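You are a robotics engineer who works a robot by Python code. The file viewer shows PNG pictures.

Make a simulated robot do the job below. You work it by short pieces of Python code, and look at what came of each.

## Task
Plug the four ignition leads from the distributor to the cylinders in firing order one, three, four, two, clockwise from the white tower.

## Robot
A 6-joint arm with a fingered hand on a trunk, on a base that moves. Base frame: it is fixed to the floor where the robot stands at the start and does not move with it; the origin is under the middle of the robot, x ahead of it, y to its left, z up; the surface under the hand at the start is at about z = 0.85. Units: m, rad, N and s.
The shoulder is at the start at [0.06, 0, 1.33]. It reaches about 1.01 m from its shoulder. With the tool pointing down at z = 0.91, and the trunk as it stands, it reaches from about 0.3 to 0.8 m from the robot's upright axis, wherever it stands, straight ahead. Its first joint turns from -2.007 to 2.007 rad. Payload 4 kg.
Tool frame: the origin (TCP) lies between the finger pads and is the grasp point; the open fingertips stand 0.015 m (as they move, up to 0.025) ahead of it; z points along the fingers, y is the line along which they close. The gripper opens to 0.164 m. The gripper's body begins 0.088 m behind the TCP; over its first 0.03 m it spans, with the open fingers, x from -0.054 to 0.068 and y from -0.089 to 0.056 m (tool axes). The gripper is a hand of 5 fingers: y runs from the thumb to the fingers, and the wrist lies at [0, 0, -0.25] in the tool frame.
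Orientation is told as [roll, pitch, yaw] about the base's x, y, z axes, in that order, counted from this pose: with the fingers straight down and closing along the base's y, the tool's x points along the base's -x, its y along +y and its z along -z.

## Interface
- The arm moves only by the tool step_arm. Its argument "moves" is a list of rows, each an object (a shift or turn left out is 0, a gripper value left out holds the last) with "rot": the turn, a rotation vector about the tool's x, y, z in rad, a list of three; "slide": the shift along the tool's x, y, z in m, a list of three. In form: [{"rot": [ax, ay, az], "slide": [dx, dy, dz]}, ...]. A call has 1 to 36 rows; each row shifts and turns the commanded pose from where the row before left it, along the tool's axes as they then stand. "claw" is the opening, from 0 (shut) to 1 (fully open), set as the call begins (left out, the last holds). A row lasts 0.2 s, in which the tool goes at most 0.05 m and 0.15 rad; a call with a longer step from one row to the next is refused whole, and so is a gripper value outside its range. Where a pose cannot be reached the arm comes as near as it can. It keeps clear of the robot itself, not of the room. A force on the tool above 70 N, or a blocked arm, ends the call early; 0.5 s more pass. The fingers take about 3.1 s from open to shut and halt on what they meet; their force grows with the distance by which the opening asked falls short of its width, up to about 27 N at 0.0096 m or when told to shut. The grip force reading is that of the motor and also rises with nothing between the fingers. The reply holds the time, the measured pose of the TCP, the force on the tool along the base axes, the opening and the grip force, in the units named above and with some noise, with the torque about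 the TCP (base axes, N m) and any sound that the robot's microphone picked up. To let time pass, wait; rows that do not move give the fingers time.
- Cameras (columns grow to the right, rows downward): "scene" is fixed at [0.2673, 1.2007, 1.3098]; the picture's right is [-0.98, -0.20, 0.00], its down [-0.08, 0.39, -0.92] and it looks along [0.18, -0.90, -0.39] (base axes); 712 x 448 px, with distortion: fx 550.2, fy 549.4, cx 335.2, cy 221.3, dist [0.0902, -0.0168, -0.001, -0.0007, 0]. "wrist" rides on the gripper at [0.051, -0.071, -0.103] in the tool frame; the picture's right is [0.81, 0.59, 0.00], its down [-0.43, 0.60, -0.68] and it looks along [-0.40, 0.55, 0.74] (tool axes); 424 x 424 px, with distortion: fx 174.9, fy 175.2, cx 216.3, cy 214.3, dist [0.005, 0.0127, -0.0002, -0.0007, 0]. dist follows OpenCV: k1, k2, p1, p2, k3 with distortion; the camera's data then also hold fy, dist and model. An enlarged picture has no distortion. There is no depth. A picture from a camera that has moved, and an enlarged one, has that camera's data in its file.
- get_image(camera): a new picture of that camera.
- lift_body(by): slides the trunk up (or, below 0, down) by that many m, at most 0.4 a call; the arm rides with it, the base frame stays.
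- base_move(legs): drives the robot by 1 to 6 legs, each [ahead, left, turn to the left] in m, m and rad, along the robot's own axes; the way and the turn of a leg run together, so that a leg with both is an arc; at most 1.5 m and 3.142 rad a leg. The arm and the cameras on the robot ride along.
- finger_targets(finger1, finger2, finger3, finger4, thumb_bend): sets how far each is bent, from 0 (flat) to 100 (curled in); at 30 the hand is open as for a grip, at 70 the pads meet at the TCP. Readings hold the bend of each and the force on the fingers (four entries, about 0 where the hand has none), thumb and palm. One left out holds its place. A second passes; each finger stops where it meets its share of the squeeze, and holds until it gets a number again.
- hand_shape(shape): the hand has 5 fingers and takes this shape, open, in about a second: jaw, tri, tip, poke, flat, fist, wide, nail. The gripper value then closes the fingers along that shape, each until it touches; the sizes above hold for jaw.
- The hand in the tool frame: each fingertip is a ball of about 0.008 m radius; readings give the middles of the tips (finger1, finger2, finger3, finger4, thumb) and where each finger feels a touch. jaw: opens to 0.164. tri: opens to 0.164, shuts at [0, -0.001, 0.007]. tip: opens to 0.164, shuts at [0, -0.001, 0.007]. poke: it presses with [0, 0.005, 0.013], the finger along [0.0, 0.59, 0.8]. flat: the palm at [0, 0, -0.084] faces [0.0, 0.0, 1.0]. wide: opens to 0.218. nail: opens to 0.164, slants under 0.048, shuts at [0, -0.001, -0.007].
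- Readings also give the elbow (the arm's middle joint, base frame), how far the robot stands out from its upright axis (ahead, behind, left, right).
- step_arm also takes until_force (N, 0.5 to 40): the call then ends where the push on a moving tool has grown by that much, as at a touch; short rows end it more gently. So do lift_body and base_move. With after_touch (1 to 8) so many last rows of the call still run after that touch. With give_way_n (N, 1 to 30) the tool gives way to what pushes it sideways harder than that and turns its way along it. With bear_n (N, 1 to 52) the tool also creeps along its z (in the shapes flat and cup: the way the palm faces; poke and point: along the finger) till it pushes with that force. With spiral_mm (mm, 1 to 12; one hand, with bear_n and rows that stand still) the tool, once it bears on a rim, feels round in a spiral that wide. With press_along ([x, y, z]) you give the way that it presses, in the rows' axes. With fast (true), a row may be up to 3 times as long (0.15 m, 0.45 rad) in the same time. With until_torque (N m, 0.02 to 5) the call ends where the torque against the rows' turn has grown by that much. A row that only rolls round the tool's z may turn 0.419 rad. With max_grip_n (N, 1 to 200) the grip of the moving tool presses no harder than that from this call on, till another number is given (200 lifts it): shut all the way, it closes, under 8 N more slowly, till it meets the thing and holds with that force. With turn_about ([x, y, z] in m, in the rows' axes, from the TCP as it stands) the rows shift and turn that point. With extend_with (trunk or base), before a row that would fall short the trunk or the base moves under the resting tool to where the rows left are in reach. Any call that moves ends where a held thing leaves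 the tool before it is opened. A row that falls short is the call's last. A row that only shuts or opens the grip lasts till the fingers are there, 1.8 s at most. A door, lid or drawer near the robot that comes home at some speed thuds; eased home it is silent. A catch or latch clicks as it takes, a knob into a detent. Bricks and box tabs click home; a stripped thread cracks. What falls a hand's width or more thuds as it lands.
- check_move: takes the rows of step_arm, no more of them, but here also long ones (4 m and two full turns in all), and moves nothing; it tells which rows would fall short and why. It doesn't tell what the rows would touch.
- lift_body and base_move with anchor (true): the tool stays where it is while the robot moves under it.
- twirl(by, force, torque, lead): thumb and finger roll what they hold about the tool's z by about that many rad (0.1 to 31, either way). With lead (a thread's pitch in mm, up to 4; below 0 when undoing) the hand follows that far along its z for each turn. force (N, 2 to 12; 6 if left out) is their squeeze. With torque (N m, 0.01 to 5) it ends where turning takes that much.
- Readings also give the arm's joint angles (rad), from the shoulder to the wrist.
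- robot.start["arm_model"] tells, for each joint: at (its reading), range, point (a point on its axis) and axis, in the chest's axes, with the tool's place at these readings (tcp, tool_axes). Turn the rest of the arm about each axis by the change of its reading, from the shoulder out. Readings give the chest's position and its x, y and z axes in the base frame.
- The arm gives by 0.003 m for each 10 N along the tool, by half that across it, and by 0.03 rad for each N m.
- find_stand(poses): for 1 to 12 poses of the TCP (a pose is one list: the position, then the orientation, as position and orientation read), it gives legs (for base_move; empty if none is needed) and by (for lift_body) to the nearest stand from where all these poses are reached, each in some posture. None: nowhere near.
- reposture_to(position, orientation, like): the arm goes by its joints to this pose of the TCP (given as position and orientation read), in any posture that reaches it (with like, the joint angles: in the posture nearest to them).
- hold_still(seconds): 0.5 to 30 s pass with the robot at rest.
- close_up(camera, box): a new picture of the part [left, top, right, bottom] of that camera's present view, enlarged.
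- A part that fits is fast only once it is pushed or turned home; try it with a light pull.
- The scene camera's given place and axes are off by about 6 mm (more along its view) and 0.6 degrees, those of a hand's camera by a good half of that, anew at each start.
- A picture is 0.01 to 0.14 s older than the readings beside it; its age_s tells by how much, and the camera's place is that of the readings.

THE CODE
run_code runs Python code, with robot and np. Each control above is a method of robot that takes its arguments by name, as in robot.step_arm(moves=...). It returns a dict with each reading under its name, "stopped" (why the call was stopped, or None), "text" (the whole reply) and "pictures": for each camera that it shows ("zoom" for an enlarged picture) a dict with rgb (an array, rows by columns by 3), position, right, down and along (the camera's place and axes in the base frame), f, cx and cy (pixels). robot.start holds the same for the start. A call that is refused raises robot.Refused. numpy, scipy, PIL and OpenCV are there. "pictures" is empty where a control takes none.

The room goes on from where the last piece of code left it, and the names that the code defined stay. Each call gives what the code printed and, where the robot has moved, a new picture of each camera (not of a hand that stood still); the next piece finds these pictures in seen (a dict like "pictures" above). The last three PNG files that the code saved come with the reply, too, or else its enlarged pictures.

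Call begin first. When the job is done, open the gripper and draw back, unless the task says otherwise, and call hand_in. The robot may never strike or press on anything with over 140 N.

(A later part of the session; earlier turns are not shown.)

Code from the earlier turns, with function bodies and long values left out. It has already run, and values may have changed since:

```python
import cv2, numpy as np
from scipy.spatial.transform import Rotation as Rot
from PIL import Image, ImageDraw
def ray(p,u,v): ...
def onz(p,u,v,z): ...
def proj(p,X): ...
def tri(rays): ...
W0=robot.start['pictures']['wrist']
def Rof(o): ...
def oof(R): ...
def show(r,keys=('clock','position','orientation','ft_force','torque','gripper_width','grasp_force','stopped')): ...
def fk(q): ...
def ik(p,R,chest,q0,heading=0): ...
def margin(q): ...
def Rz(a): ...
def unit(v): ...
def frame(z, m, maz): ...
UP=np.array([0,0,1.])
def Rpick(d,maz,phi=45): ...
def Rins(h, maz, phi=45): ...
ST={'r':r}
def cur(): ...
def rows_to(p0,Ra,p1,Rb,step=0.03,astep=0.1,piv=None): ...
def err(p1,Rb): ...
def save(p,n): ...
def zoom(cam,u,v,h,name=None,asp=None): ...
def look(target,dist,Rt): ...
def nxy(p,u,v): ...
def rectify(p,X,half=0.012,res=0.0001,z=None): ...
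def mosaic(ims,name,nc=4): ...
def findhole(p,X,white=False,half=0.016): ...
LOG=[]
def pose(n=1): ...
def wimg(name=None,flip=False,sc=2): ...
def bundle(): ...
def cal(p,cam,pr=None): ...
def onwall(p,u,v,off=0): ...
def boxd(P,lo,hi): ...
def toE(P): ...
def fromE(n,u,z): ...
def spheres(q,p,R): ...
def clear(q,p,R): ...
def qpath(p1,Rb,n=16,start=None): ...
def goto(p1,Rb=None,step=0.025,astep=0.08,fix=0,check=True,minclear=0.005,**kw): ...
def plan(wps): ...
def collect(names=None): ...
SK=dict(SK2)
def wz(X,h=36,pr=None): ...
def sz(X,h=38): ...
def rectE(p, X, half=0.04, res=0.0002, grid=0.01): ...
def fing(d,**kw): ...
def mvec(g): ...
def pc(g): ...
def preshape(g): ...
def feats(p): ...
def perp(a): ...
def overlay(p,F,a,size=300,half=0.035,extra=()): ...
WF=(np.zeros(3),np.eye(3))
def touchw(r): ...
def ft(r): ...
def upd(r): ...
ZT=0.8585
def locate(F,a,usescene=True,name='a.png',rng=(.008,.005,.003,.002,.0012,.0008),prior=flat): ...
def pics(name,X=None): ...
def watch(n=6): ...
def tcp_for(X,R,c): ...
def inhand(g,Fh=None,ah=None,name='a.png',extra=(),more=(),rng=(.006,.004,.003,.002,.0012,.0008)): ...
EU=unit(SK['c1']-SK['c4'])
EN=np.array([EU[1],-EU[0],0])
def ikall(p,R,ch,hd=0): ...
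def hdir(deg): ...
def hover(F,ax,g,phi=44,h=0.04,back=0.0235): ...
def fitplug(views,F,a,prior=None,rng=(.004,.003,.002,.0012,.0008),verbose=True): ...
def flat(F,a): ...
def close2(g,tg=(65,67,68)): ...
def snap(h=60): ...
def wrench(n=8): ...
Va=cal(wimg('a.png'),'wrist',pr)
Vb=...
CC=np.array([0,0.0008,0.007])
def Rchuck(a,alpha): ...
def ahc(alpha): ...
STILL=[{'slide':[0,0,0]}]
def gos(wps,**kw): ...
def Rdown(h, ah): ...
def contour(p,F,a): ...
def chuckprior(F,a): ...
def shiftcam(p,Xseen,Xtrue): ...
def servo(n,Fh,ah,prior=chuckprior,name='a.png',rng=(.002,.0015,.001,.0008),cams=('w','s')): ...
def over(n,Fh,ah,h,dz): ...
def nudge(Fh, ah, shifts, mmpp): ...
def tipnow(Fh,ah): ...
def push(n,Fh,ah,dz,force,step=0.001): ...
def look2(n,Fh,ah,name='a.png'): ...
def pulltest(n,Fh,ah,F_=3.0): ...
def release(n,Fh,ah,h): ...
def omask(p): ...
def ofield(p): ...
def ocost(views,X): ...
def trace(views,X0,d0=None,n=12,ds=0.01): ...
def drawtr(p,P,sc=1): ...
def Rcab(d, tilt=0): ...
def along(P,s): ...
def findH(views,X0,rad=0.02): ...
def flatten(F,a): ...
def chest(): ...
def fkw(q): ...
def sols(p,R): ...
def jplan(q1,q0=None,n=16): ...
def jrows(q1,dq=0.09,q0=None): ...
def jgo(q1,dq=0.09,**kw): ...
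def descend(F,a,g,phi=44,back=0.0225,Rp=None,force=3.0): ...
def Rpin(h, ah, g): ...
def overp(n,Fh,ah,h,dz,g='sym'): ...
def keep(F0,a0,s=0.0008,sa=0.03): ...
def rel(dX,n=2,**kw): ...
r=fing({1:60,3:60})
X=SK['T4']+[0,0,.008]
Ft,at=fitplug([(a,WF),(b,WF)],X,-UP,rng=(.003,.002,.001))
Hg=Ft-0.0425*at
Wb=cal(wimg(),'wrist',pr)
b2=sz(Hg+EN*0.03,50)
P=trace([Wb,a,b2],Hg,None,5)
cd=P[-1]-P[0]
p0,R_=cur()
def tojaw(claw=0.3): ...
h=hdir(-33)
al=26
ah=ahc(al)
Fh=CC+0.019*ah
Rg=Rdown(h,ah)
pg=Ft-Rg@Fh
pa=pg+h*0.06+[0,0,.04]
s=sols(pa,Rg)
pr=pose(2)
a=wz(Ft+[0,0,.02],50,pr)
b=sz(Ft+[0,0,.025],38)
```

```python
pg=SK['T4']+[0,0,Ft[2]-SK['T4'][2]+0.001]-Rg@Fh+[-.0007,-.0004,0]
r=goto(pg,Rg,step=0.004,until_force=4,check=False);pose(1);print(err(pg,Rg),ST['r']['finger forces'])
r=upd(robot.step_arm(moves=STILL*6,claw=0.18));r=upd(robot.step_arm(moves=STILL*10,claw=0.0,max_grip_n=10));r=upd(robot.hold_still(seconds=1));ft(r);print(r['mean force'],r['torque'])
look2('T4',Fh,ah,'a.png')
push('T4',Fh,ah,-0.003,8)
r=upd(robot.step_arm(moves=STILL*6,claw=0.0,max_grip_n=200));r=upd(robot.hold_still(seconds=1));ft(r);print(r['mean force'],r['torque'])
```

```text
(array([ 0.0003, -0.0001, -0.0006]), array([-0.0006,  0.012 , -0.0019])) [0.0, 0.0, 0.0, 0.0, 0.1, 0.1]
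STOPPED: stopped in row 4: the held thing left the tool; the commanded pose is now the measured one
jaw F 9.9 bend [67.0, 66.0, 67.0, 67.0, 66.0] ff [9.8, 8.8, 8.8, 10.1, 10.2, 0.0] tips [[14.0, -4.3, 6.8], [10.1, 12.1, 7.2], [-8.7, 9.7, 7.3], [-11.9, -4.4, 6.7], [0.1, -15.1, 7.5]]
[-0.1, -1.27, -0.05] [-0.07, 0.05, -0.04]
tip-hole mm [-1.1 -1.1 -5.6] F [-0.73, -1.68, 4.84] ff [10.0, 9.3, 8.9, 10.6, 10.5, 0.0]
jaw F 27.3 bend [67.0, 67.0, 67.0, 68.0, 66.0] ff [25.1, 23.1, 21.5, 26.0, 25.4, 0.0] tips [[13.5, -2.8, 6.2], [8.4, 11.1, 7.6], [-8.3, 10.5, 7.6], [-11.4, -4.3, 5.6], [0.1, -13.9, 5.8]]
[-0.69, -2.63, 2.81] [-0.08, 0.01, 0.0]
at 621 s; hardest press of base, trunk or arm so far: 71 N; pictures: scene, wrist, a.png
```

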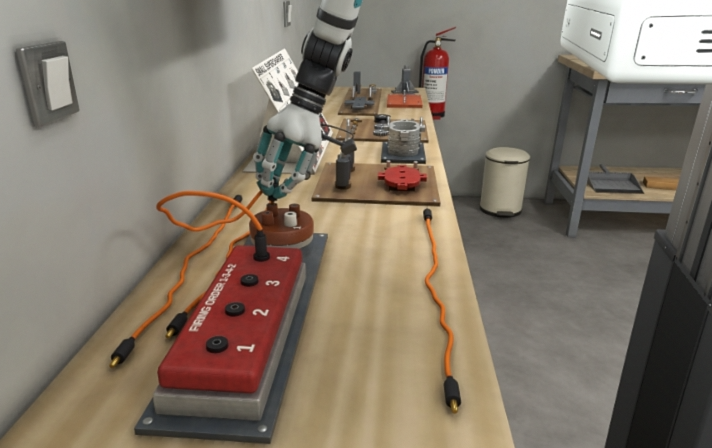

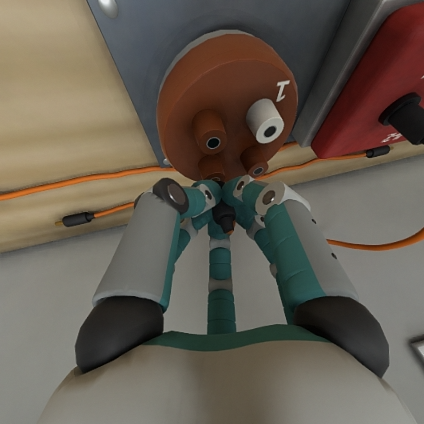

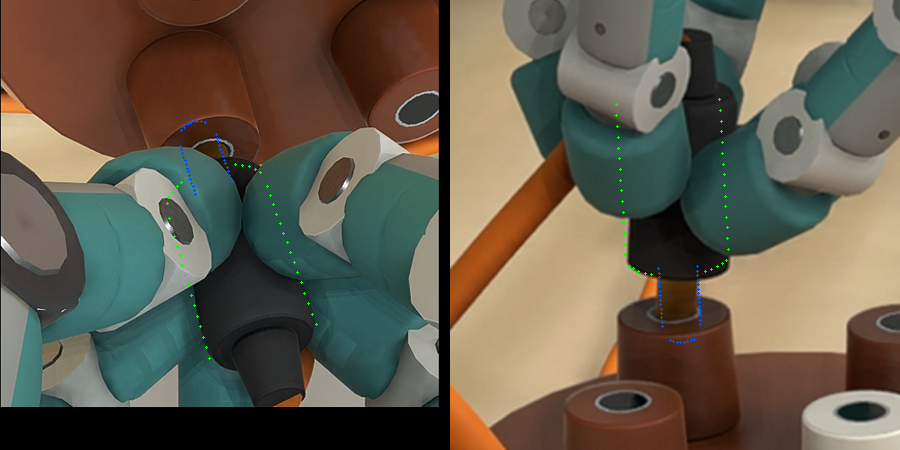

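```python
def seat(n,Fh,ah,fmax=24):
    snapped=False
    for i in range(16):
        k=len(LOG);r=push(n,Fh,ah,-0.0015 if snapped else -0.002,14);snapped|=any('snap' in t for t in LOG[k:])
        f=r['mean force']
        if (snapped and f[2]>15) or f[2]>fmax: break
        if np.hypot(f[0],f[1])>3: rel(np.array([f[0],f[1],0])*0.00015,1)
    print('snapped',snapped);return snapped
seat('T4',Fh,ah);look2('T4',Fh,ah)
```

```text
tip-hole mm [-1.6 -0.5 -6.3] F [-1.85, -2.67, 6.29] ff [25.8, 23.4, 22.3, 26.6, 25.9, 0.0]
tip-hole mm [-0.9 -1.3 -8. ] F [-0.74, -1.45, 10.1] ff [26.1, 24.1, 23.6, 27.0, 25.0, 0.0]
tip-hole mm [-1.  -1.9 -8.5] F [-1.02, -1.67, 12.32] ff [26.5, 24.5, 23.6, 27.5, 25.6, 0.0]
tip-hole mm [ -0.3  -2.1 -10.2] F [-1.22, -1.35, 16.86] ff [27.3, 25.6, 24.6, 28.2, 26.2, 0.0]
tip-hole mm [ -0.2  -2.1 -10.5] F [-0.79, -1.28, 19.56] ff [27.5, 26.0, 25.0, 28.5, 26.3, 0.1]
tip-hole mm [ -0.5  -1.8 -10.7] F [-1.47, -0.83, 22.52] ff [27.9, 27.0, 25.3, 29.1, 26.4, 0.1]
tip-hole mm [ -0.8  -2.  -11.1] F [-1.1, -0.66, 23.33] ff [28.1, 27.3, 25.6, 29.5, 26.4, 0.0]
>> heard: snap
tip-hole mm [ -0.6  -1.1 -16. ] F [-1.23, -0.56, 17.91] ff [27.6, 26.2, 25.1, 29.7, 26.5, 0.1]
snapped True
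at 631 s; hardest press of base, trunk or arm so far: 71 N; pictures: scene, wrist, a.png
```

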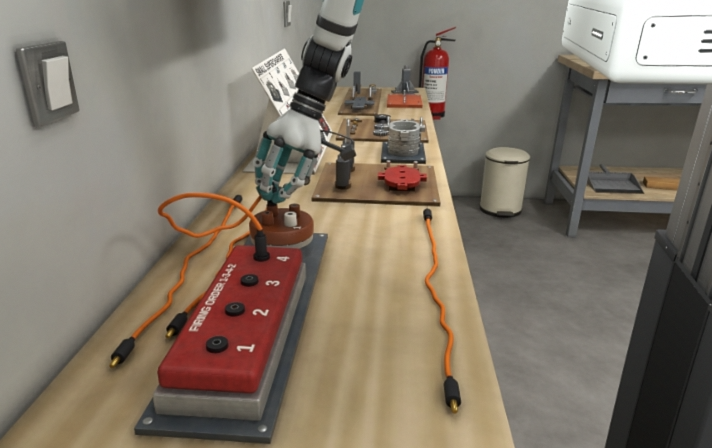

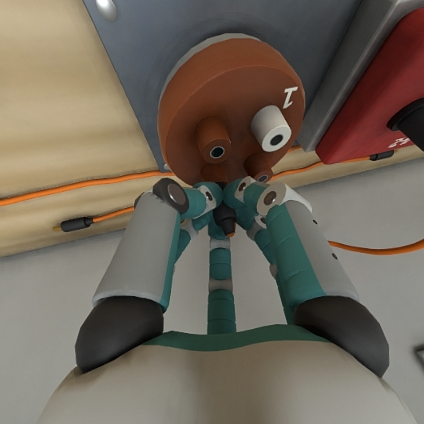

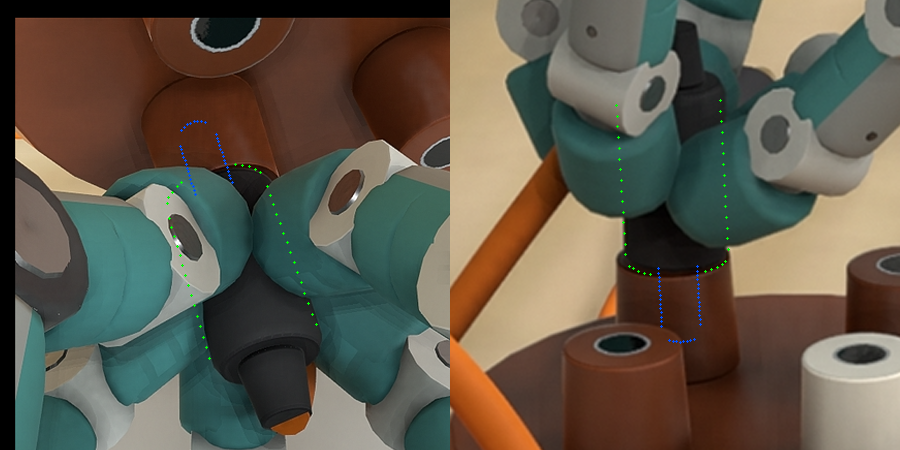

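```python
def pulltest(n,Fh,ah,F_=2.5):
    for i in range(16):
        f=ST['r']['mean force'][2];p,R=cur()
        rel([0,0,min(0.003,max(0.0006,(f+2)*0.00025))],1);r=upd(robot.hold_still(seconds=0.5))
        if r['mean force'][2]<-F_: break
    print('pull',r['mean force'],'tip',((tipnow(Fh,ah)-SK[n])*1000).round(1));return r
def release(n,Fh,ah,h,up=0.032,out=0.05,c1=0.2,c2=0.3):
    for i in range(6):
        rel([0,0,-.0012],1);r=upd(robot.hold_still(seconds=0.5))
        if r['mean force'][2]>1.5: break
    r=upd(robot.step_arm(moves=STILL*8,claw=c1));print(r['finger forces'])
    p,R=cur();goto(p+[0,0,.012],R,step=0.004,check=False)
    r=upd(robot.step_arm(moves=STILL*5,claw=c2))
    p,R=cur();r=goto(p+[0,0,up-.012],R,step=0.006,until_force=6,check=False)
    p,R=cur();r=goto(p+[0,0,.01]+unit(h)*out,R,step=0.008,until_force=6);print(r['ft_force'],r['finger forces'])
pulltest('T4',Fh,ah);release('T4',Fh,ah,h)
p,R=cur();gos([(fromE(.47,.24,1.04),R)])
save(sz(SK['T4']+[0.04,0.05,.02],60),'a.png')
```

```text
pull [2.69, -2.3, -4.01] tip [ -0.8  -1.3 -14.9]
[0.1, 0.0, 0.0, 0.0, 0.0, 0.0]
[-0.1, -0.6, -0.3] [0.0, 0.0, 0.0, 0.1, 0.0, 0.0]
[0.4449 0.2839 1.04  ] [ 0.4321  0.6673  0.      2.2521 -1.6214 -0.4001  0.5557] {'margin': 0.31, 'err': 0.0, 'jump': 0.02, 'wmin': 0.4, 'clear': (0.068, 'arm-panel')}
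at 658 s; hardest press of base, trunk or arm so far: 71 N; pictures: scene, wrist, a.png
```

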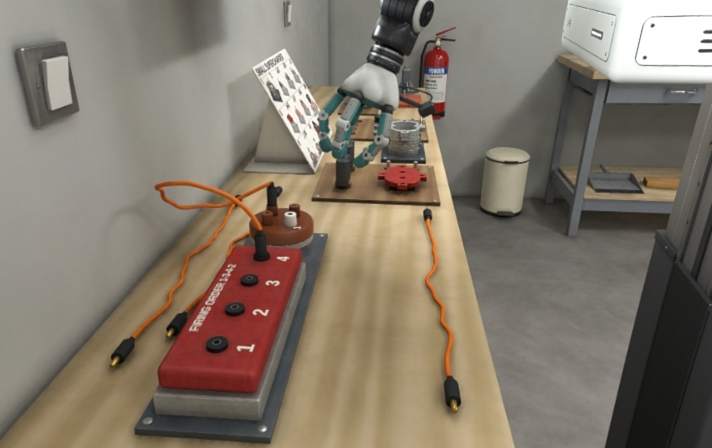

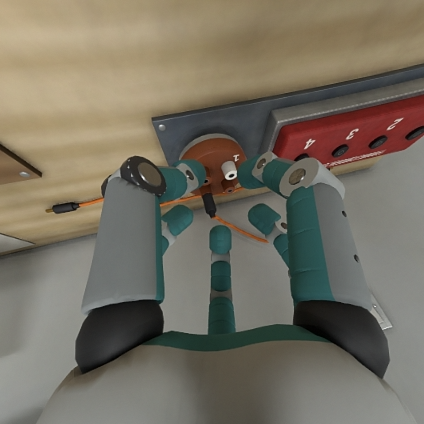

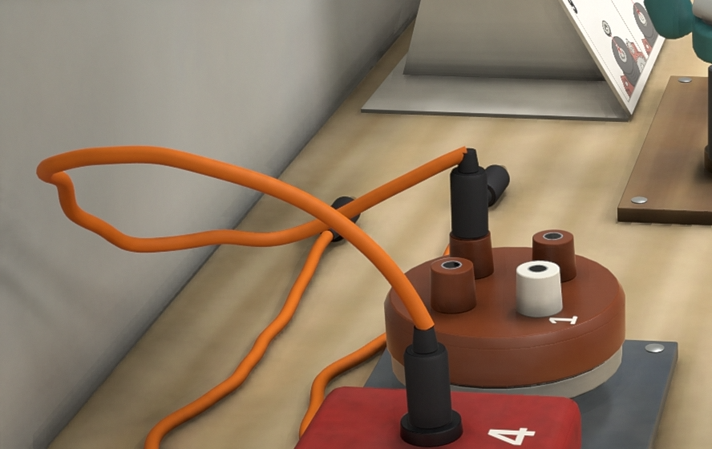

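```python
print('leg',toE(onz(Va,386/2,367/2,0)),toE(onz(Vb,374/2,178/2,0)),'base',toE(ST['r']['chest position']),ST['r']['robot x, y, heading'])
Sf=cal(robot.get_image(camera='scene')['pictures']['scene'],'scene');b=sz(SK['T4']+[0.04,0.05,.02],70)
R1=Rdown(hdir(10),ahc(0));p=fromE(.50,.50,1.12);s=sols(p,R1);print(s,ST['r']['joint angles'])
```

```text
leg [[0.2805 0.7683 0.    ]] [[0.2964 0.7758 0.    ]] base [[-0.0008  0.3802  1.3969]] [-0.0402, 0.3785, -0.011]
[array([-0.3842,  0.5102,  0.    ,  2.0507, -0.0002,  0.5819,  0.4534]), array([-0.3842,  0.5102,  0.    ,  2.0507,  3.1414, -0.5819, -2.6882])] [0.436, 0.66, 0.0, 2.26, -1.613, -0.403, 0.543]
at 658 s; hardest press of base, trunk or arm so far: 71 N; pictures: 940_zoom.png
```

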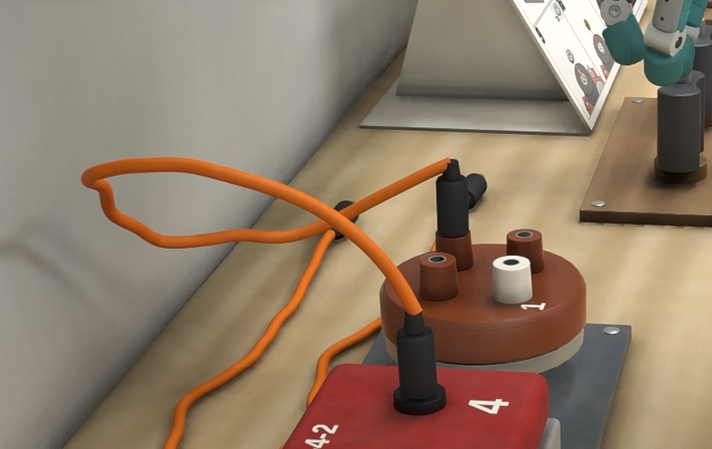

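```python
R1=Rdown(hdir(35),ahc(0));p=fromE(.42,.40,1.10);s=sols(p,R1);print(s)
jgo(s[0])
mv=EU*0.13-EN*0.01;r=upd(robot.base_move(legs=[[mv[0],mv[1],0]]));print(toE(r['chest position']),toE(r['position']),r['robot x, y, heading'])
gos([(fromE(.60,.52,1.13),R1)])
pr=pose(3);Wb=cal(wimg('a.png'),'wrist',pr)
```

```text
[array([-0.1789,  0.3963,  0.    ,  2.3499, -0.001 ,  0.3965,  0.6851]), array([-0.1789,  0.3963,  0.    ,  2.3499,  3.1406, -0.3965, -2.4565])]
jplan [-0.1789  0.3963  0.      2.3499 -0.001   0.3965  0.6851] margin 0.22 (0.108, 'palm-panel') tcp lo [0.42   0.2405 1.0413] hi [0.4983 0.4    1.1   ]
q err [-0.0011  0.0017  0.      0.0041 -0.011  -0.0105  0.0099]
[[-0.0096  0.5109  1.398 ]] [[0.4112 0.5308 1.0973]] [-0.0627, 0.5112, -0.011]
[0.5475 0.575  1.13  ] [-0.1346  0.67    0.      1.7285 -0.0007  0.7443  0.6404] {'margin': 0.25, 'err': 0.0, 'jump': 0.04, 'wmin': 0.41, 'clear': (0.111, 'palm-switch')}
at 668 s; hardest press of base, trunk or arm so far: 71 N; pictures: scene, wrist, a.png
```

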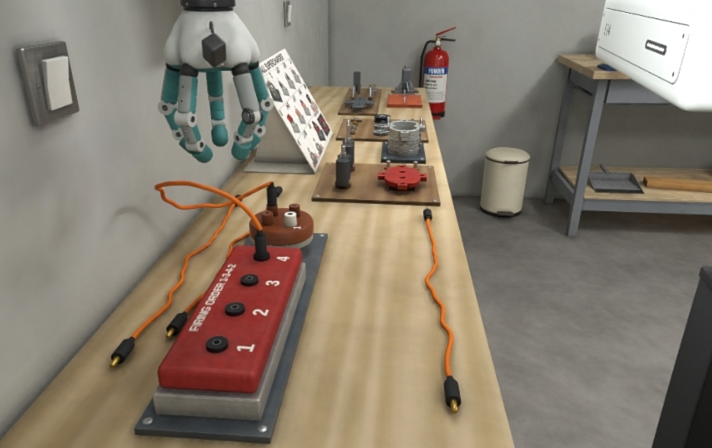

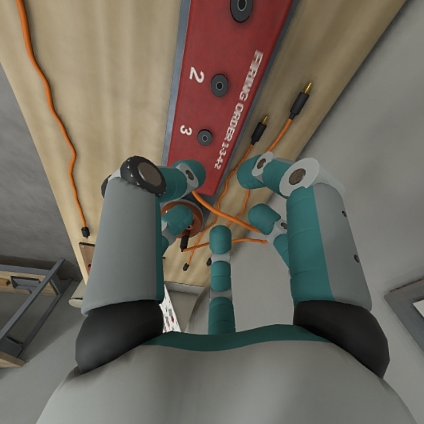

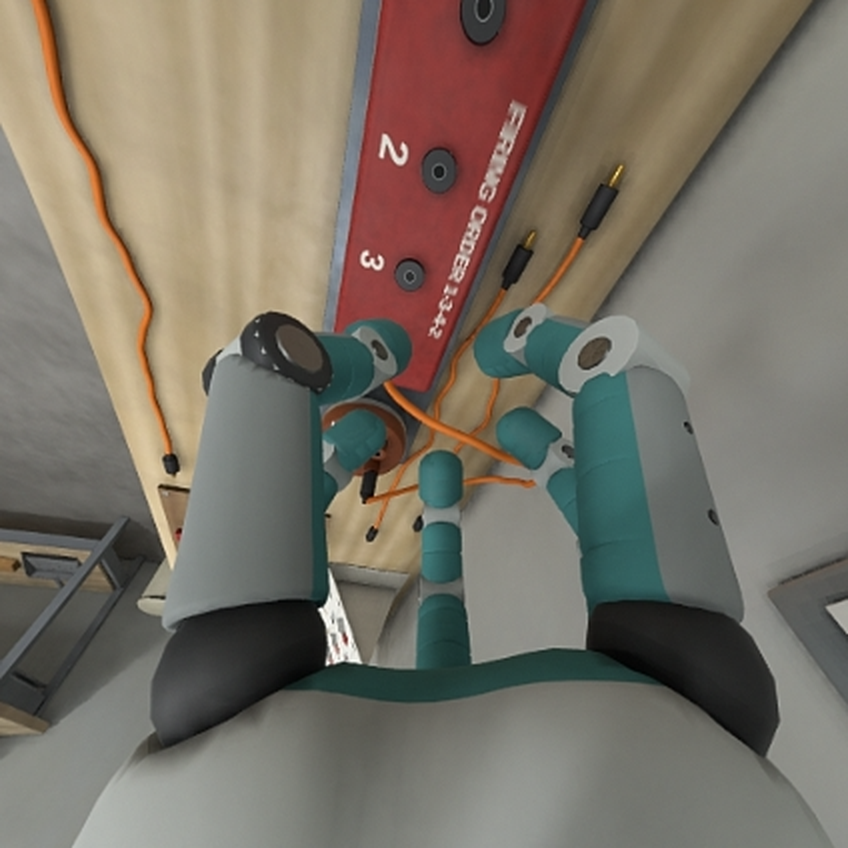

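```python
def checkholes(ns=('c1','c2','c3')):
    pr=pose(3);W=cal(W0,'wrist',pr)
    for n in ns:
        u,v=proj(W,SK[n])[0]
        if 20<u<404 and 10<v<330:
            Xc,sc,_,_=findhole(wz(SK[n],36,pr),SK[n],n=='T1',0.012);print(n,round(sc,2),((Xc-SK[n])*1000).round(1))
checkholes()
R2=Rdown(hdir(-30),ahc(0));gos([(fromE(.66,.42,1.14),R2)])
pr=pose(3);Wc=cal(wimg(),'wrist',pr);b=sz(SK['T4']+[0.04,0.05,.02],70)
PC=trace([Wb,Wc,b],SK['c4']+[0,0,.0425],UP,52);print(toE(PC)[::4])
Image.fromarray(np.hstack([drawtr(Wc,PC),drawtr(b,PC)[:424]])).save('a.png');checkholes()
```

```text
c2 0.82 [-0.5 -0.2  0. ]
c3 0.85 [-0.3  0.2  0. ]
[0.6168 0.4812 1.14  ] [ 0.032   0.8005  0.      1.4578 -0.0009  0.8844 -0.6608] {'margin': 0.53, 'err': 0.0, 'jump': 0.08, 'wmin': 0.75, 'clear': (0.062, 'palm-switch')}
[[0.5834 0.4215 0.9689]
 [0.6039 0.4262 1.0026]
 [0.6351 0.4302 1.0269]
 [0.6726 0.4308 1.0379]
 [0.7112 0.4213 1.037 ]
 [0.7425 0.4026 1.0222]
 [0.7514 0.3683 1.0049]
 [0.7628 0.341  0.9782]
 [0.7482 0.3149 0.9549]
 [0.7283 0.2876 0.9444]
 [0.7553 0.2617 0.9326]
 [0.7771 0.2315 0.9183]
 [0.7915 0.1971 0.9042]
 [0.7989 0.1606 0.8895]]
c1 0.81 [-0.6  1.4  0. ]
c2 0.91 [-0.5  1.4  0. ]
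c3 0.86 [-0.4  1.5  0. ]
at 676 s; hardest press of base, trunk or arm so far: 71 N; pictures: scene, wrist, a.png
```

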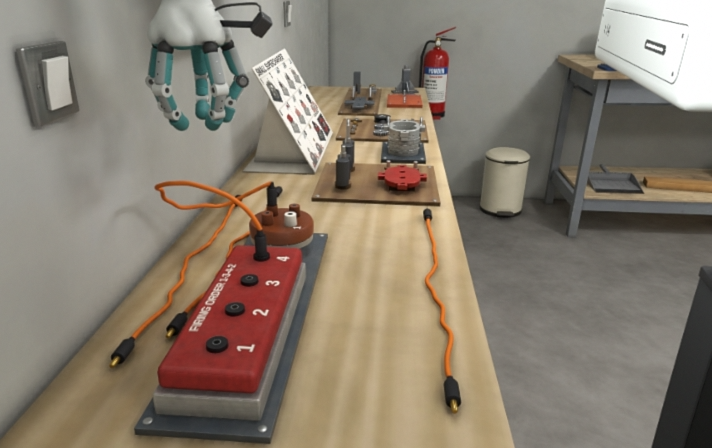

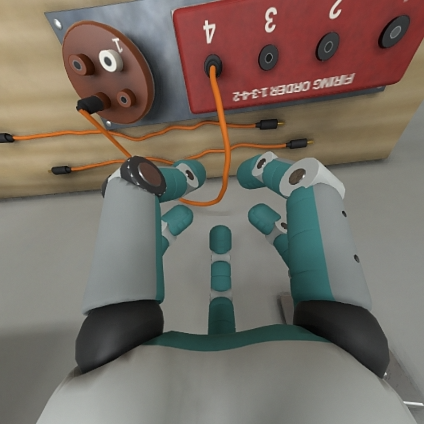

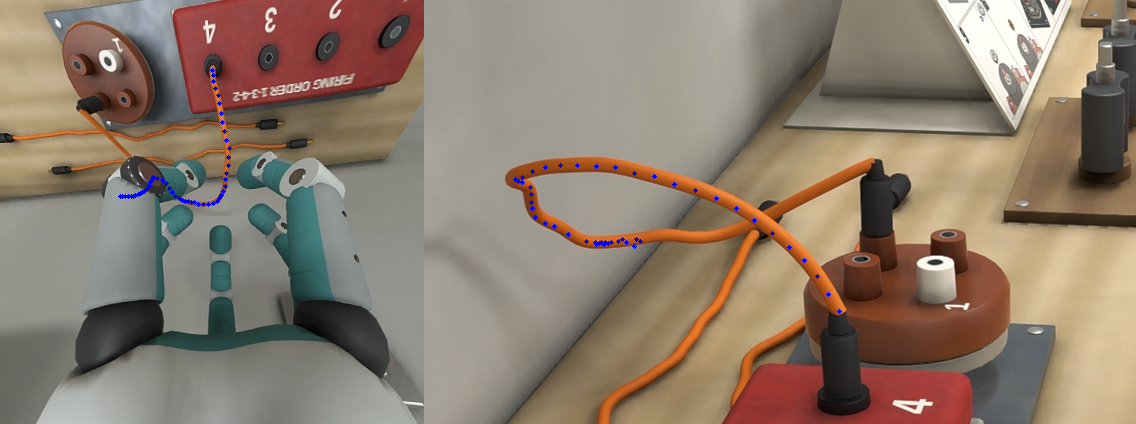

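```python
Rb=frame(-UP,-EN,-54)
r=fing({0:56,4:56,2:62,1:54,3:54});ft(r)
XB=fromE(.699,.516,0.8605);pB=XB-Rb@[0,0,.007]
r=upd(robot.lift_body(by=-0.1))
gos([(fromE(.68,.55,1.04),Rb),(pB+[0,0,.085],Rb)])
FB,aB=locate(fromE(.6898,.5321,ZT),unit([-0.054,0.998,0]))
print(plan([(pB,Rb)]))
```

```text
fingers F 0.0 bend [56.0, 54.0, 62.0, 54.0, 56.0] ff [0.0, 0.0, 0.1, 0.0, 0.0, 0.0] tips [[34.4, -11.5, 7.3], [23.9, 33.3, 7.1], [-13.4, 19.5, 5.9], [-39.0, -12.8, 7.4], [0.6, -36.8, 6.9]]
[0.6243 0.6125 1.04  ] [-0.1798  0.8427  0.      1.3852 -0.0005  0.9148 -0.554 ] {'margin': 0.5, 'err': 0.0, 'jump': 0.01, 'wmin': 0.88, 'clear': (0.029, 'arm-switch')}
[0.6464 0.5805 0.9525] [-0.1254  1.0425  0.      1.263  -0.0006  0.8372 -0.6082] {'margin': 0.51, 'err': 0.0, 'jump': 0.01, 'wmin': 0.84, 'clear': (0.001, 'arm-switch')}
Traceback (most recent call last):
  File "code80", line 6, in <module>
    gos([(fromE(.68,.55,1.04),Rb),(pB+[0,0,.085],Rb)])
    ~~~^^^^^^^^^^^^^^^^^^^^^^^^^^^^^^^^^^^^^^^^^^^^^^^
  File "code47", line 3, in gos
    if not plan(wps): raise RuntimeError('plan bad')
                      ^^^^^^^^^^^^^^^^^^^^^^^^^^^^^^
RuntimeError: plan bad
at 678 s; hardest press of base, trunk or arm so far: 71 N; pictures: scene, wrist
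```

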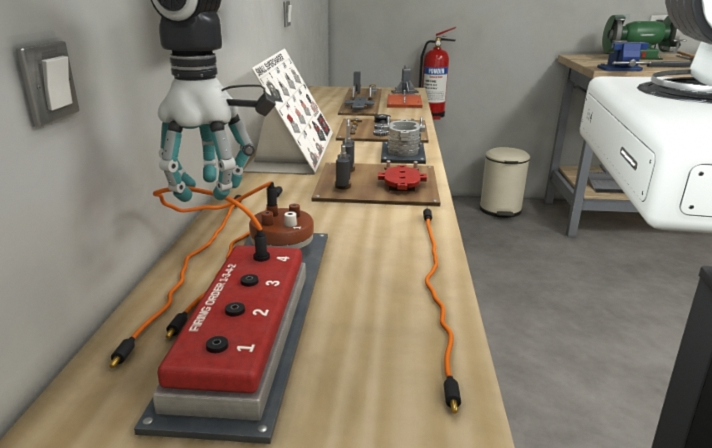

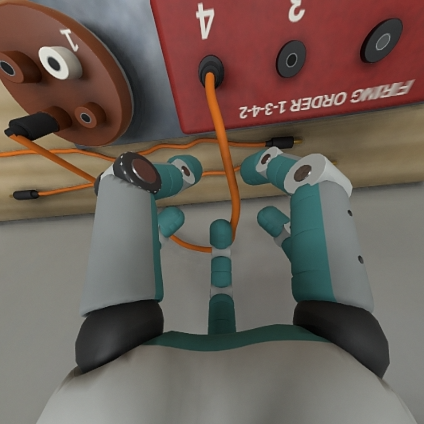

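```python
p0,R_=cur();r=goto(p0+[0,0,.06]-EN*0.005,R_,step=0.008,until_force=4);print(r['finger forces'],r['ft_force'])
def lean(R,toward,deg): return Rot.from_rotvec(np.cross(UP,unit(toward))*np.radians(deg)).as_matrix()@R
Rb8=lean(Rb,-EN,9);Rb3=lean(Rb,-EN,2.5)
CB=np.array([0,0,.007])
gos([(fromE(.66,.55,1.09),Rb8),(XB+[0,0,.085]-Rb8@CB,Rb8)])
FB,aB=locate(fromE(.6898,.5321,ZT),unit([-0.054,0.998,0]))
print(plan([(XB+[0,0,.04]-Rb3@CB,Rb3),(XB-Rb3@CB,Rb3)]))
```

```text
[0.0, 0.1, 0.1, 0.0, 0.1, 0.0] [-0.6, -0.1, 0.8]
[0.6044 0.6106 1.09  ] [-0.1874  0.6235  0.      1.6367 -0.0198  0.7261 -0.5329] {'margin': 0.46, 'err': 0.0, 'jump': 0.02, 'wmin': 0.73, 'clear': (0.061, 'palm-switch')}
[0.6453 0.5804 0.9524] [-0.1267  0.953   0.      1.453  -0.0068  0.5796 -0.602 ] {'margin': 0.7, 'err': 0.0, 'jump': 0.02, 'wmin': 0.58, 'clear': (0.041, 'arm-switch')}
fit [(43, 8), (27, 5)] med 0.143 mm
plug [0.631  0.5994 0.8596] [[0.6855 0.5363 0.8596]] [ 0.0972  0.9638 -0.2482]
[0.6461 0.5805 0.9075] [-0.124   1.1001  0.      1.2849 -0.0019  0.7141 -0.6086] {'margin': 0.7, 'err': 0.0, 'jump': 0.02, 'wmin': 0.59, 'clear': (0.012, 'arm-switch')}
[0.6461 0.5805 0.8675] [-0.124   1.187   0.      1.2335 -0.002   0.6786 -0.6085] {'margin': 0.7, 'err': 0.0, 'jump': 0.01, 'wmin': 0.68, 'clear': (0.012, 'arm-switch')}
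True
at 686 s; hardest press of base, trunk or arm so far: 71 N; pictures: scene, wrist, a.png
```

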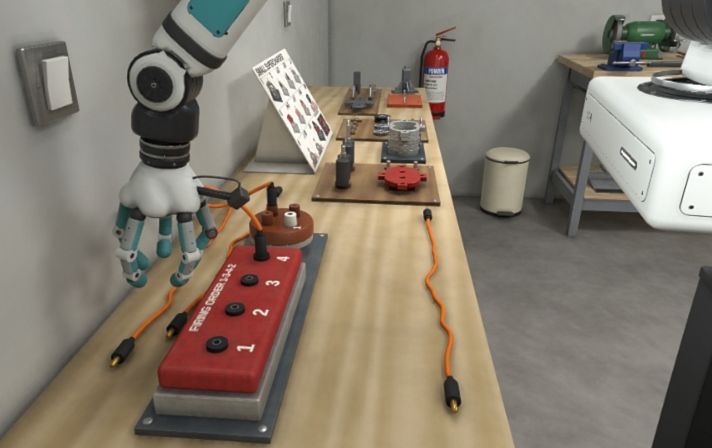

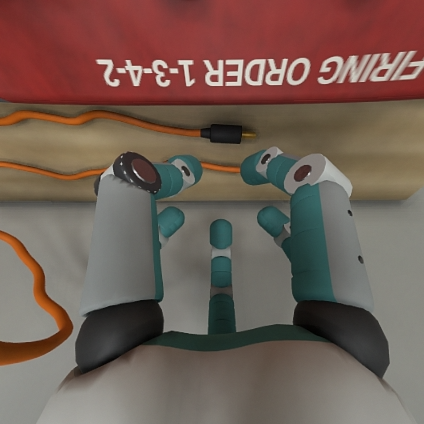

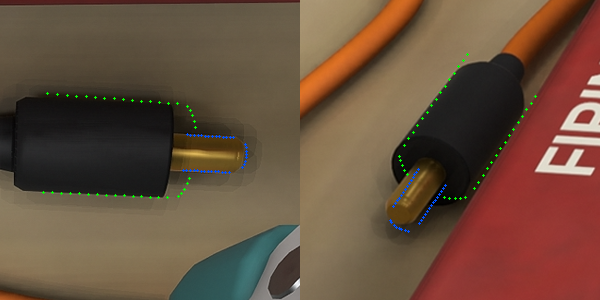

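```python
gos([(XB+[0,0,.04]-Rb3@CB,Rb3)],step=0.01);goto(XB+[0,0,.025]-Rb3@CB,Rb3,step=0.005,fix=1)
r=goto(XB+[0,0,.0005]-Rb3@CB,Rb3,step=0.002,until_force=3.5,check=False);r=upd(robot.hold_still(seconds=0.5));print(err(XB-Rb3@CB,Rb3),r['mean force'],r['finger forces'],r.get('touch'))
pr=cur();a=wz(XB,60,pr);b=sz(XB+[0,0,.02],45);Image.fromarray(np.hstack([a['rgb'],b['rgb'][:424,100:-100]])).save('a.png')
```

```text
[0.6461 0.5805 0.9075] [-0.124   1.1001  0.      1.2849 -0.0019  0.7141 -0.6086] {'margin': 0.7, 'err': 0.0, 'jump': 0.02, 'wmin': 0.59, 'clear': (0.012, 'arm-switch')}
STOPPED: stopped in row 5: the force on the tool changed by as much as was asked; the commanded pos
(array([0.0003, 0.0005, 0.0201]), array([-0.0007,  0.0078, -0.    ])) [0.83, -0.33, 0.81] [0.1, 0.0, 0.0, 0.1, 0.5, 0.0] [None, None, None, None, [0.0042, -0.0688, -0.0356]]
at 692 s; hardest press of base, trunk or arm so far: 71 N; pictures: scene, wrist, a.png
```

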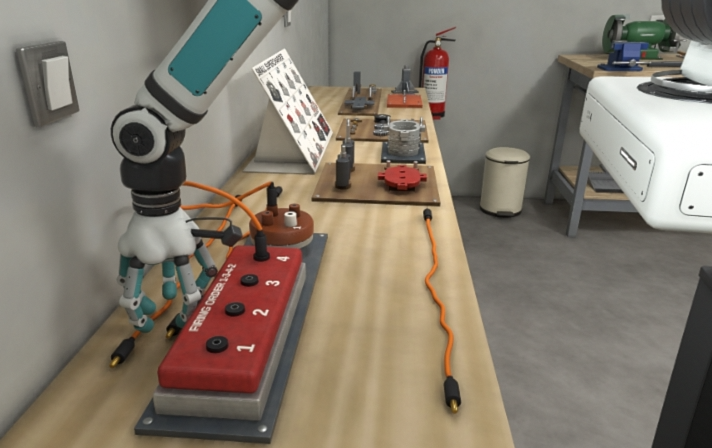

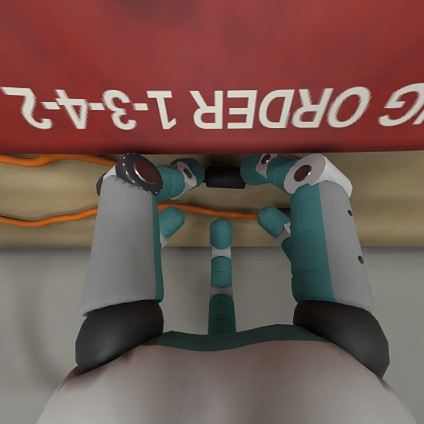

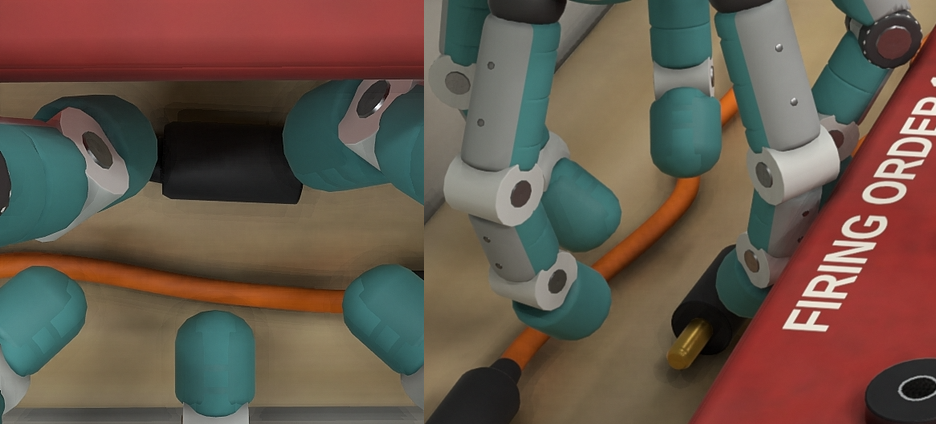

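```python
XB=fromE(.703,.516,0.8605)
goto(XB+[0,0,.021]-Rb@CB,Rb,step=0.002,astep=0.015,check=False)
r=goto(XB+[0,0,.0005]-Rb@CB,Rb,step=0.002,until_force=3.5,check=False);r=upd(robot.hold_still(seconds=0.5));print(err(XB-Rb@CB,Rb),r['mean force'],r['finger forces'],r.get('touch'))
pr=cur();a=wz(XB,60,pr);b=sz(XB+[0,0,.02],45);Image.fromarray(np.hstack([a['rgb'],b['rgb'][:424,100:-100]])).save('a.png')
```

```text
STOPPED: stopped in row 10: the force on the tool changed by as much as was asked; the commanded po
(array([-0.0002, -0.002 ,  0.0031]), array([ 0.0022,  0.0006, -0.0063])) [-1.52, 0.62, 2.43] [1.0, 0.0, 0.0, 0.0, 0.0, 0.0] [[0.0307, -0.0062, 0.0082], None, None, None, None]
at 697 s; hardest press of base, trunk or arm so far: 71 N; pictures: scene, wrist, a.png
```

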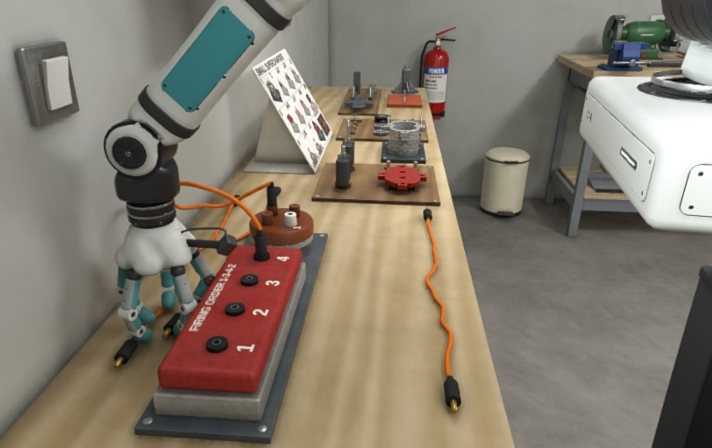

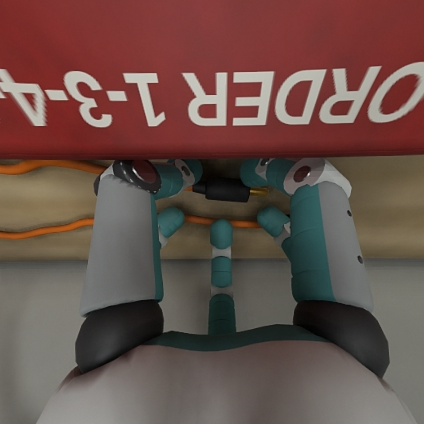

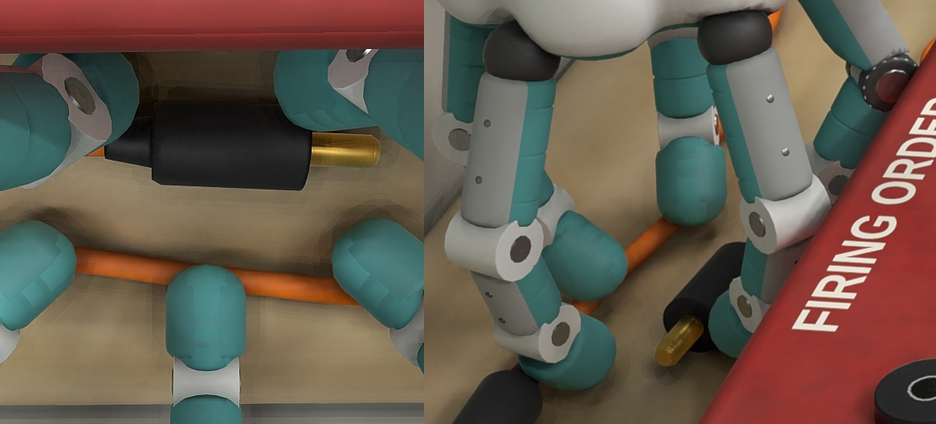

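```python
rel(EU*0.0045+[0,0,.0003],3)
r=fing({0:60,4:60});print(r['finger forces'])
r=rel([0,0,-.002],2,until_force=4)
for d_ in({0:63,4:63,2:64},{0:65.5,4:65.5,2:66},{0:67,4:67,2:69}):
    r=fing(d_);ft(r)
r=upd(robot.hold_still(seconds=2));ft(r);print(r.get('touch'),r['mean force'],err(XB-Rb@CB,Rb))
pr=cur();a=wz(XB,60,pr);b=sz(XB+[0,0,.02],45);Image.fromarray(np.hstack([a['rgb'],b['rgb'][:424,100:-100]])).save('a.png')
```

```text
[0.0, 0.0, 0.0, 0.0, 0.0, 0.0]
fingers F 0.0 bend [63.0, 54.0, 63.0, 54.0, 62.0] ff [0.0, 0.0, 0.1, 0.0, 0.1, 0.0] tips [[22.4, -6.3, 6.3], [23.9, 33.3, 7.1], [-13.0, 16.6, 7.4], [-39.0, -12.8, 7.4], [-0.2, -24.6, 6.5]]
fingers F 0.5 bend [66.0, 54.0, 65.0, 54.0, 64.0] ff [0.7, 0.5, 0.6, 0.0, 0.1, 0.0] tips [[16.0, -5.1, 5.0], [23.7, 33.0, 6.2], [-9.4, 14.3, 7.1], [-39.0, -12.8, 7.4], [0.8, -16.4, 4.7]]
fingers F 5.8 bend [64.0, 54.0, 67.0, 54.0, 67.0] ff [0.8, 0.0, 7.2, 0.0, 3.8, 0.1] tips [[18.0, -8.2, 8.9], [23.7, 33.0, 6.2], [-6.1, 10.1, 9.0], [-39.0, -12.8, 7.4], [-0.5, -18.3, 8.3]]
fingers F 9.0 bend [65.0, 54.0, 66.0, 54.0, 67.0] ff [4.1, 0.0, 8.8, 0.0, 5.2, 0.0] tips [[16.0, -6.2, 6.5], [23.7, 33.0, 6.2], [-7.4, 10.5, 10.2], [-39.0, -12.8, 7.4], [0.2, -16.7, 8.2]]
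[[0.013, -0.002, 0.0091], None, [-0.0038, 0.0072, 0.0107], None, [-0.002, -0.0109, 0.0097]] [-0.14, -0.89, 6.02] (array([0.0015, 0.003 , 0.0048]), array([-0.0004, -0.0056, -0.0063]))
at 706 s; hardest press of base, trunk or arm so far: 71 N; pictures: scene, wrist, a.png
```

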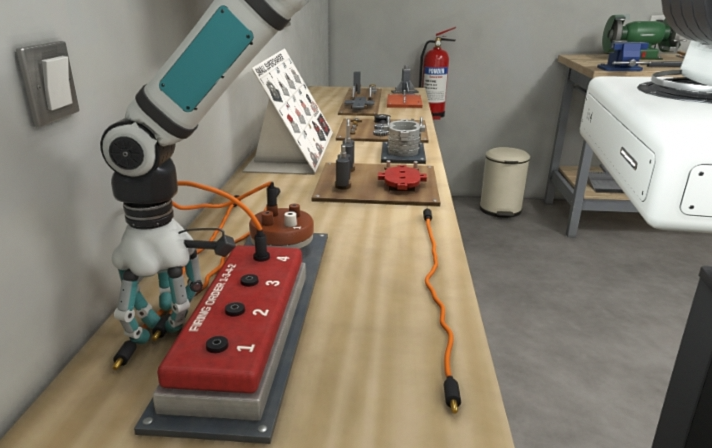

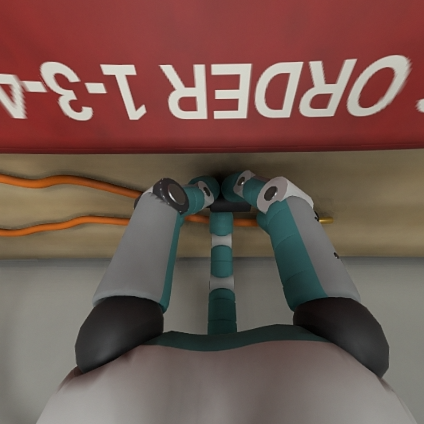

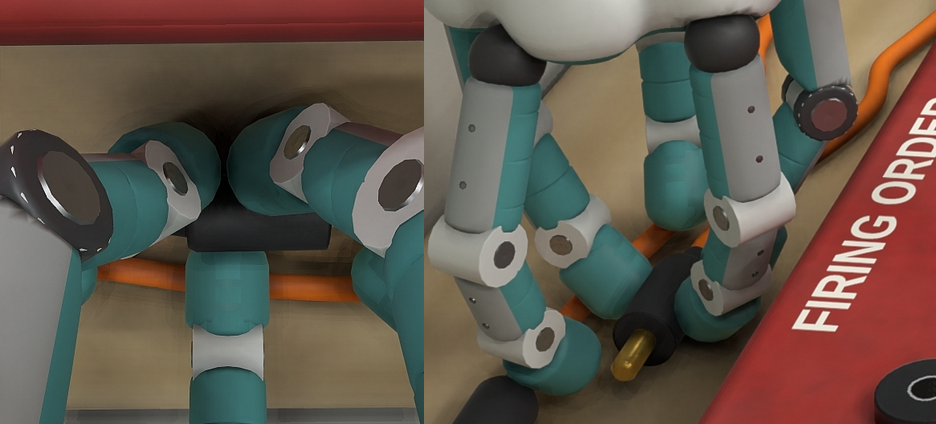

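```python
p0,R_=cur();r=goto(p0+[0,0,.022],R_,step=0.004,check=False);r=upd(robot.hold_still(seconds=1));ft(r);print(r.get('touch'))
assert r['finger forces'][2]>3
Rb2=Rz(np.radians(22))@Rb
wps=[(fromE(.703,.62,.895),Rb),(fromE(.70,.72,.895),Rb),(fromE(.665,.79,.895),Rz(np.radians(15))@Rb),(fromE(.56,.895,.89),Rz(np.radians(35))@Rb)]
plan(wps)
for p,R in wps:
    r=goto(p,R,step=0.012,astep=0.04,minclear=0.0,until_force=None) if False else goto(p,R,step=0.012,astep=0.04,minclear=0.0)
    print(r['finger forces'],r['ft_force'])
    if r['stopped']: break
```

```text
fingers F 9.4 bend [67.0, 54.0, 63.0, 54.0, 67.0] ff [4.8, 0.9, 9.0, 0.0, 4.2, 0.0] tips [[14.3, -0.9, 6.5], [23.6, 34.0, 6.6], [-9.2, 15.7, 11.1], [-39.0, -12.8, 7.4], [0.1, -10.6, 4.8]]
[[0.0109, 0.003, 0.0103], [0.0263, 0.03, 0.0135], [-0.0063, 0.0106, 0.0119], None, [-0.0026, -0.0044, 0.0082]]
[0.6405 0.6844 0.895 ] [-0.2813  1.1922  0.      1.1351 -0.0004  0.8154 -0.4525] {'margin': 0.6, 'err': 0.0, 'jump': 0.01, 'wmin': 0.78, 'clear': (-0.003, 'arm-switch')}
[0.6279 0.7837 0.895 ] [-0.4264  1.2577  0.      1.0012 -0.0001  0.8839 -0.3076] {'margin': 0.53, 'err': 0.0, 'jump': 0.01, 'wmin': 0.82, 'clear': (0.01, 'arm-switch')}
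[0.5864 0.85   0.895 ] [-0.541   1.2363  0.      1.0447  0.0001  0.8618 -0.4549] {'margin': 0.53, 'err': 0.0, 'jump': 0.01, 'wmin': 0.86, 'clear': (0.027, 'arm-wall')}
[0.4718 0.9445 0.89  ] [-0.7599  1.1492  0.      1.2407  0.0005  0.7528 -0.5854] {'margin': 0.56, 'err': 0.0, 'jump': 0.02, 'wmin': 0.75, 'clear': (0.063, 'palm-engine')}
Traceback (most recent call last):
  File "code85", line 8, in <module>
    r=goto(p,R,step=0.012,astep=0.04,minclear=0.0,until_force=None) if False else goto(p,R,step=0.012,astep=0.04,minclear=0.0)
                                                                                  ~~~~^^^^^^^^^^^^^^^^^^^^^^^^^^^^^^^^^^^^^^^^
  File "code17", line 39, in goto
    if inf['margin']<0.01 or inf['err']>0.003 or inf['clear'][0]<minclear or inf['jump']>0.8: raise RuntimeError(('path bad',q,inf))
                                                                                              ^^^^^^^^^^^^^^^^^^^^^^^^^^^^^^^^^^^^^^
RuntimeError: ('path bad', array([-0.2813,  1.1922,  0.    ,  1.1351, -0.0004,  0.8154, -0.4525]), {'margin': 0.6, 'err': 0.0, 'jump': 0.01, 'wmin': 0.78, 'clear': (-0.003, 'arm-switch')})
at 709 s; hardest press of base, trunk or arm so far: 71 N; pictures: scene, wrist
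```

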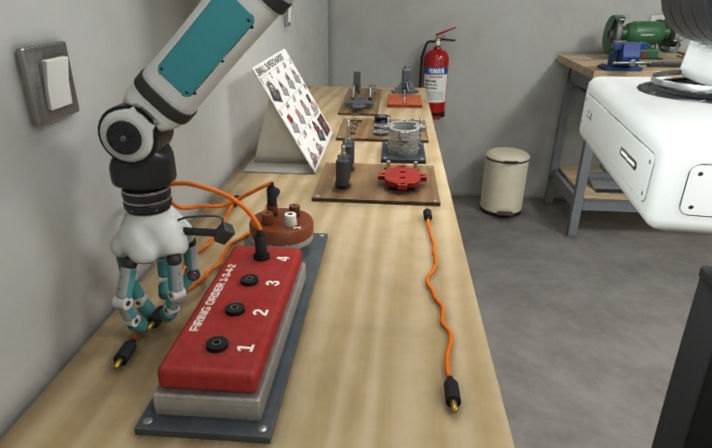

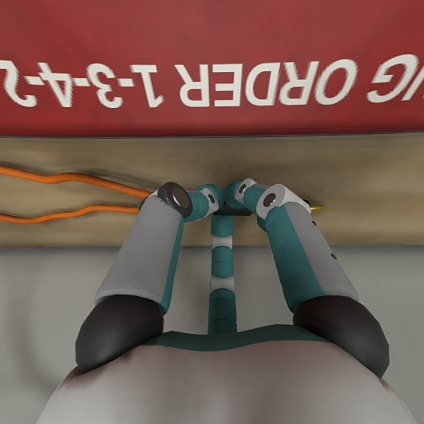

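```python
RL=lean(Rb,-EN,4)
goto(fromE(.700,.525,.895),RL,step=0.004,astep=0.02,check=False)
wps=[(fromE(.698,.62,.895),RL),(fromE(.698,.72,.895),RL),(fromE(.665,.79,.895),Rz(np.radians(15))@Rb),(fromE(.56,.895,.89),Rz(np.radians(35))@Rb)]
r=gos(wps,step=0.012,astep=0.04);ft(r)
```

```text
[0.6355 0.6839 0.895 ] [-0.2874  1.1363  0.      1.2536 -0.0204  0.6843 -0.4313] {'margin': 0.73, 'err': 0.0, 'jump': 0.01, 'wmin': 0.67, 'clear': (0.017, 'arm-switch')}
[0.6259 0.7835 0.895 ] [-0.4356  1.2031  0.      1.1146 -0.0329  0.7593 -0.2754] {'margin': 0.65, 'err': 0.0, 'jump': 0.01, 'wmin': 0.69, 'clear': (0.029, 'arm-switch')}
[0.5864 0.85   0.895 ] [-0.5409  1.2366  0.      1.0441  0.0001  0.8621 -0.455 ] {'margin': 0.55, 'err': 0.0, 'jump': 0.01, 'wmin': 0.76, 'clear': (0.043, 'palm-engine')}
[0.4718 0.9445 0.89  ] [-0.7598  1.1494  0.      1.2403  0.0005  0.753  -0.5855] {'margin': 0.56, 'err': 0.0, 'jump': 0.02, 'wmin': 0.75, 'clear': (0.063, 'palm-engine')}
fingers F 8.9 bend [68.0, 54.0, 63.0, 54.0, 67.0] ff [4.7, 0.8, 8.9, 0.0, 4.3, 0.0] tips [[13.3, 0.2, 7.0], [23.0, 33.6, 6.5], [-9.2, 15.7, 11.1], [-39.0, -12.8, 7.4], [0.1, -10.6, 4.8]]
at 719 s; hardest press of base, trunk or arm so far: 71 N; pictures: scene, wrist
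```

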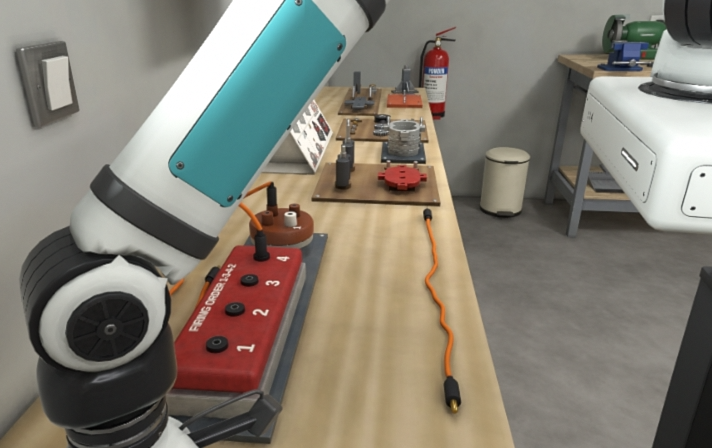

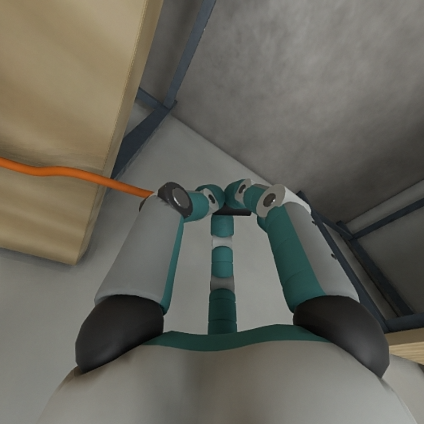

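```python
dB=Rz(np.radians(28))@EU;Rr=lean(Rz(np.radians(28))@Rb,dB,18)
gos([(fromE(.58,.905,.865),Rz(np.radians(28))@Rb),(fromE(.583,.900,.825),Rr)],step=0.006,astep=0.04)
print(wrench(2))
r=fing({0:55,4:55,2:55});r=fing({0:52,4:52,2:52})
p0,R_=cur();goto(p0+[0,0,.09],R_,step=0.012);wimg('a.png')
gos([(fromE(.66,.74,1.0),Rb8),(fromE(.70,.60,.97),lean(Rb,-EN,12))])
```

```text
[0.4908 0.9563 0.865 ] [-0.7505  1.2598  0.      1.0873  0.0005  0.7957 -0.4726] {'margin': 0.62, 'err': 0.0, 'jump': 0.02, 'wmin': 0.75, 'clear': (0.112, 'palm-table')}
[0.4942 0.9516 0.825 ] [-0.8547  1.437   0.      0.8781 -0.3765  0.9458 -0.128 ] {'margin': 0.47, 'err': 0.0, 'jump': 0.03, 'wmin': 0.8, 'clear': (0.093, 'cam-table')}
(array([0.01, 0.14, 0.25]), array([-0.015, -0.015,  0.01 ]))
[0.5862 0.7997 1.    ] [-0.4958  0.8812  0.      1.4422 -0.0952  0.6762 -0.1683] {'margin': 0.45, 'err': 0.0, 'jump': 0.04, 'wmin': 0.68, 'clear': (0.094, 'palm-wall')}
[0.6394 0.6642 0.97  ] [-0.2633  0.9152  0.      1.4789 -0.0638  0.5426 -0.4195] {'margin': 0.75, 'err': 0.0, 'jump': 0.02, 'wmin': 0.54, 'clear': (0.053, 'palm-switch')}
at 733 s; hardest press of base, trunk or arm so far: 71 N; pictures: scene, wrist, a.png
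```

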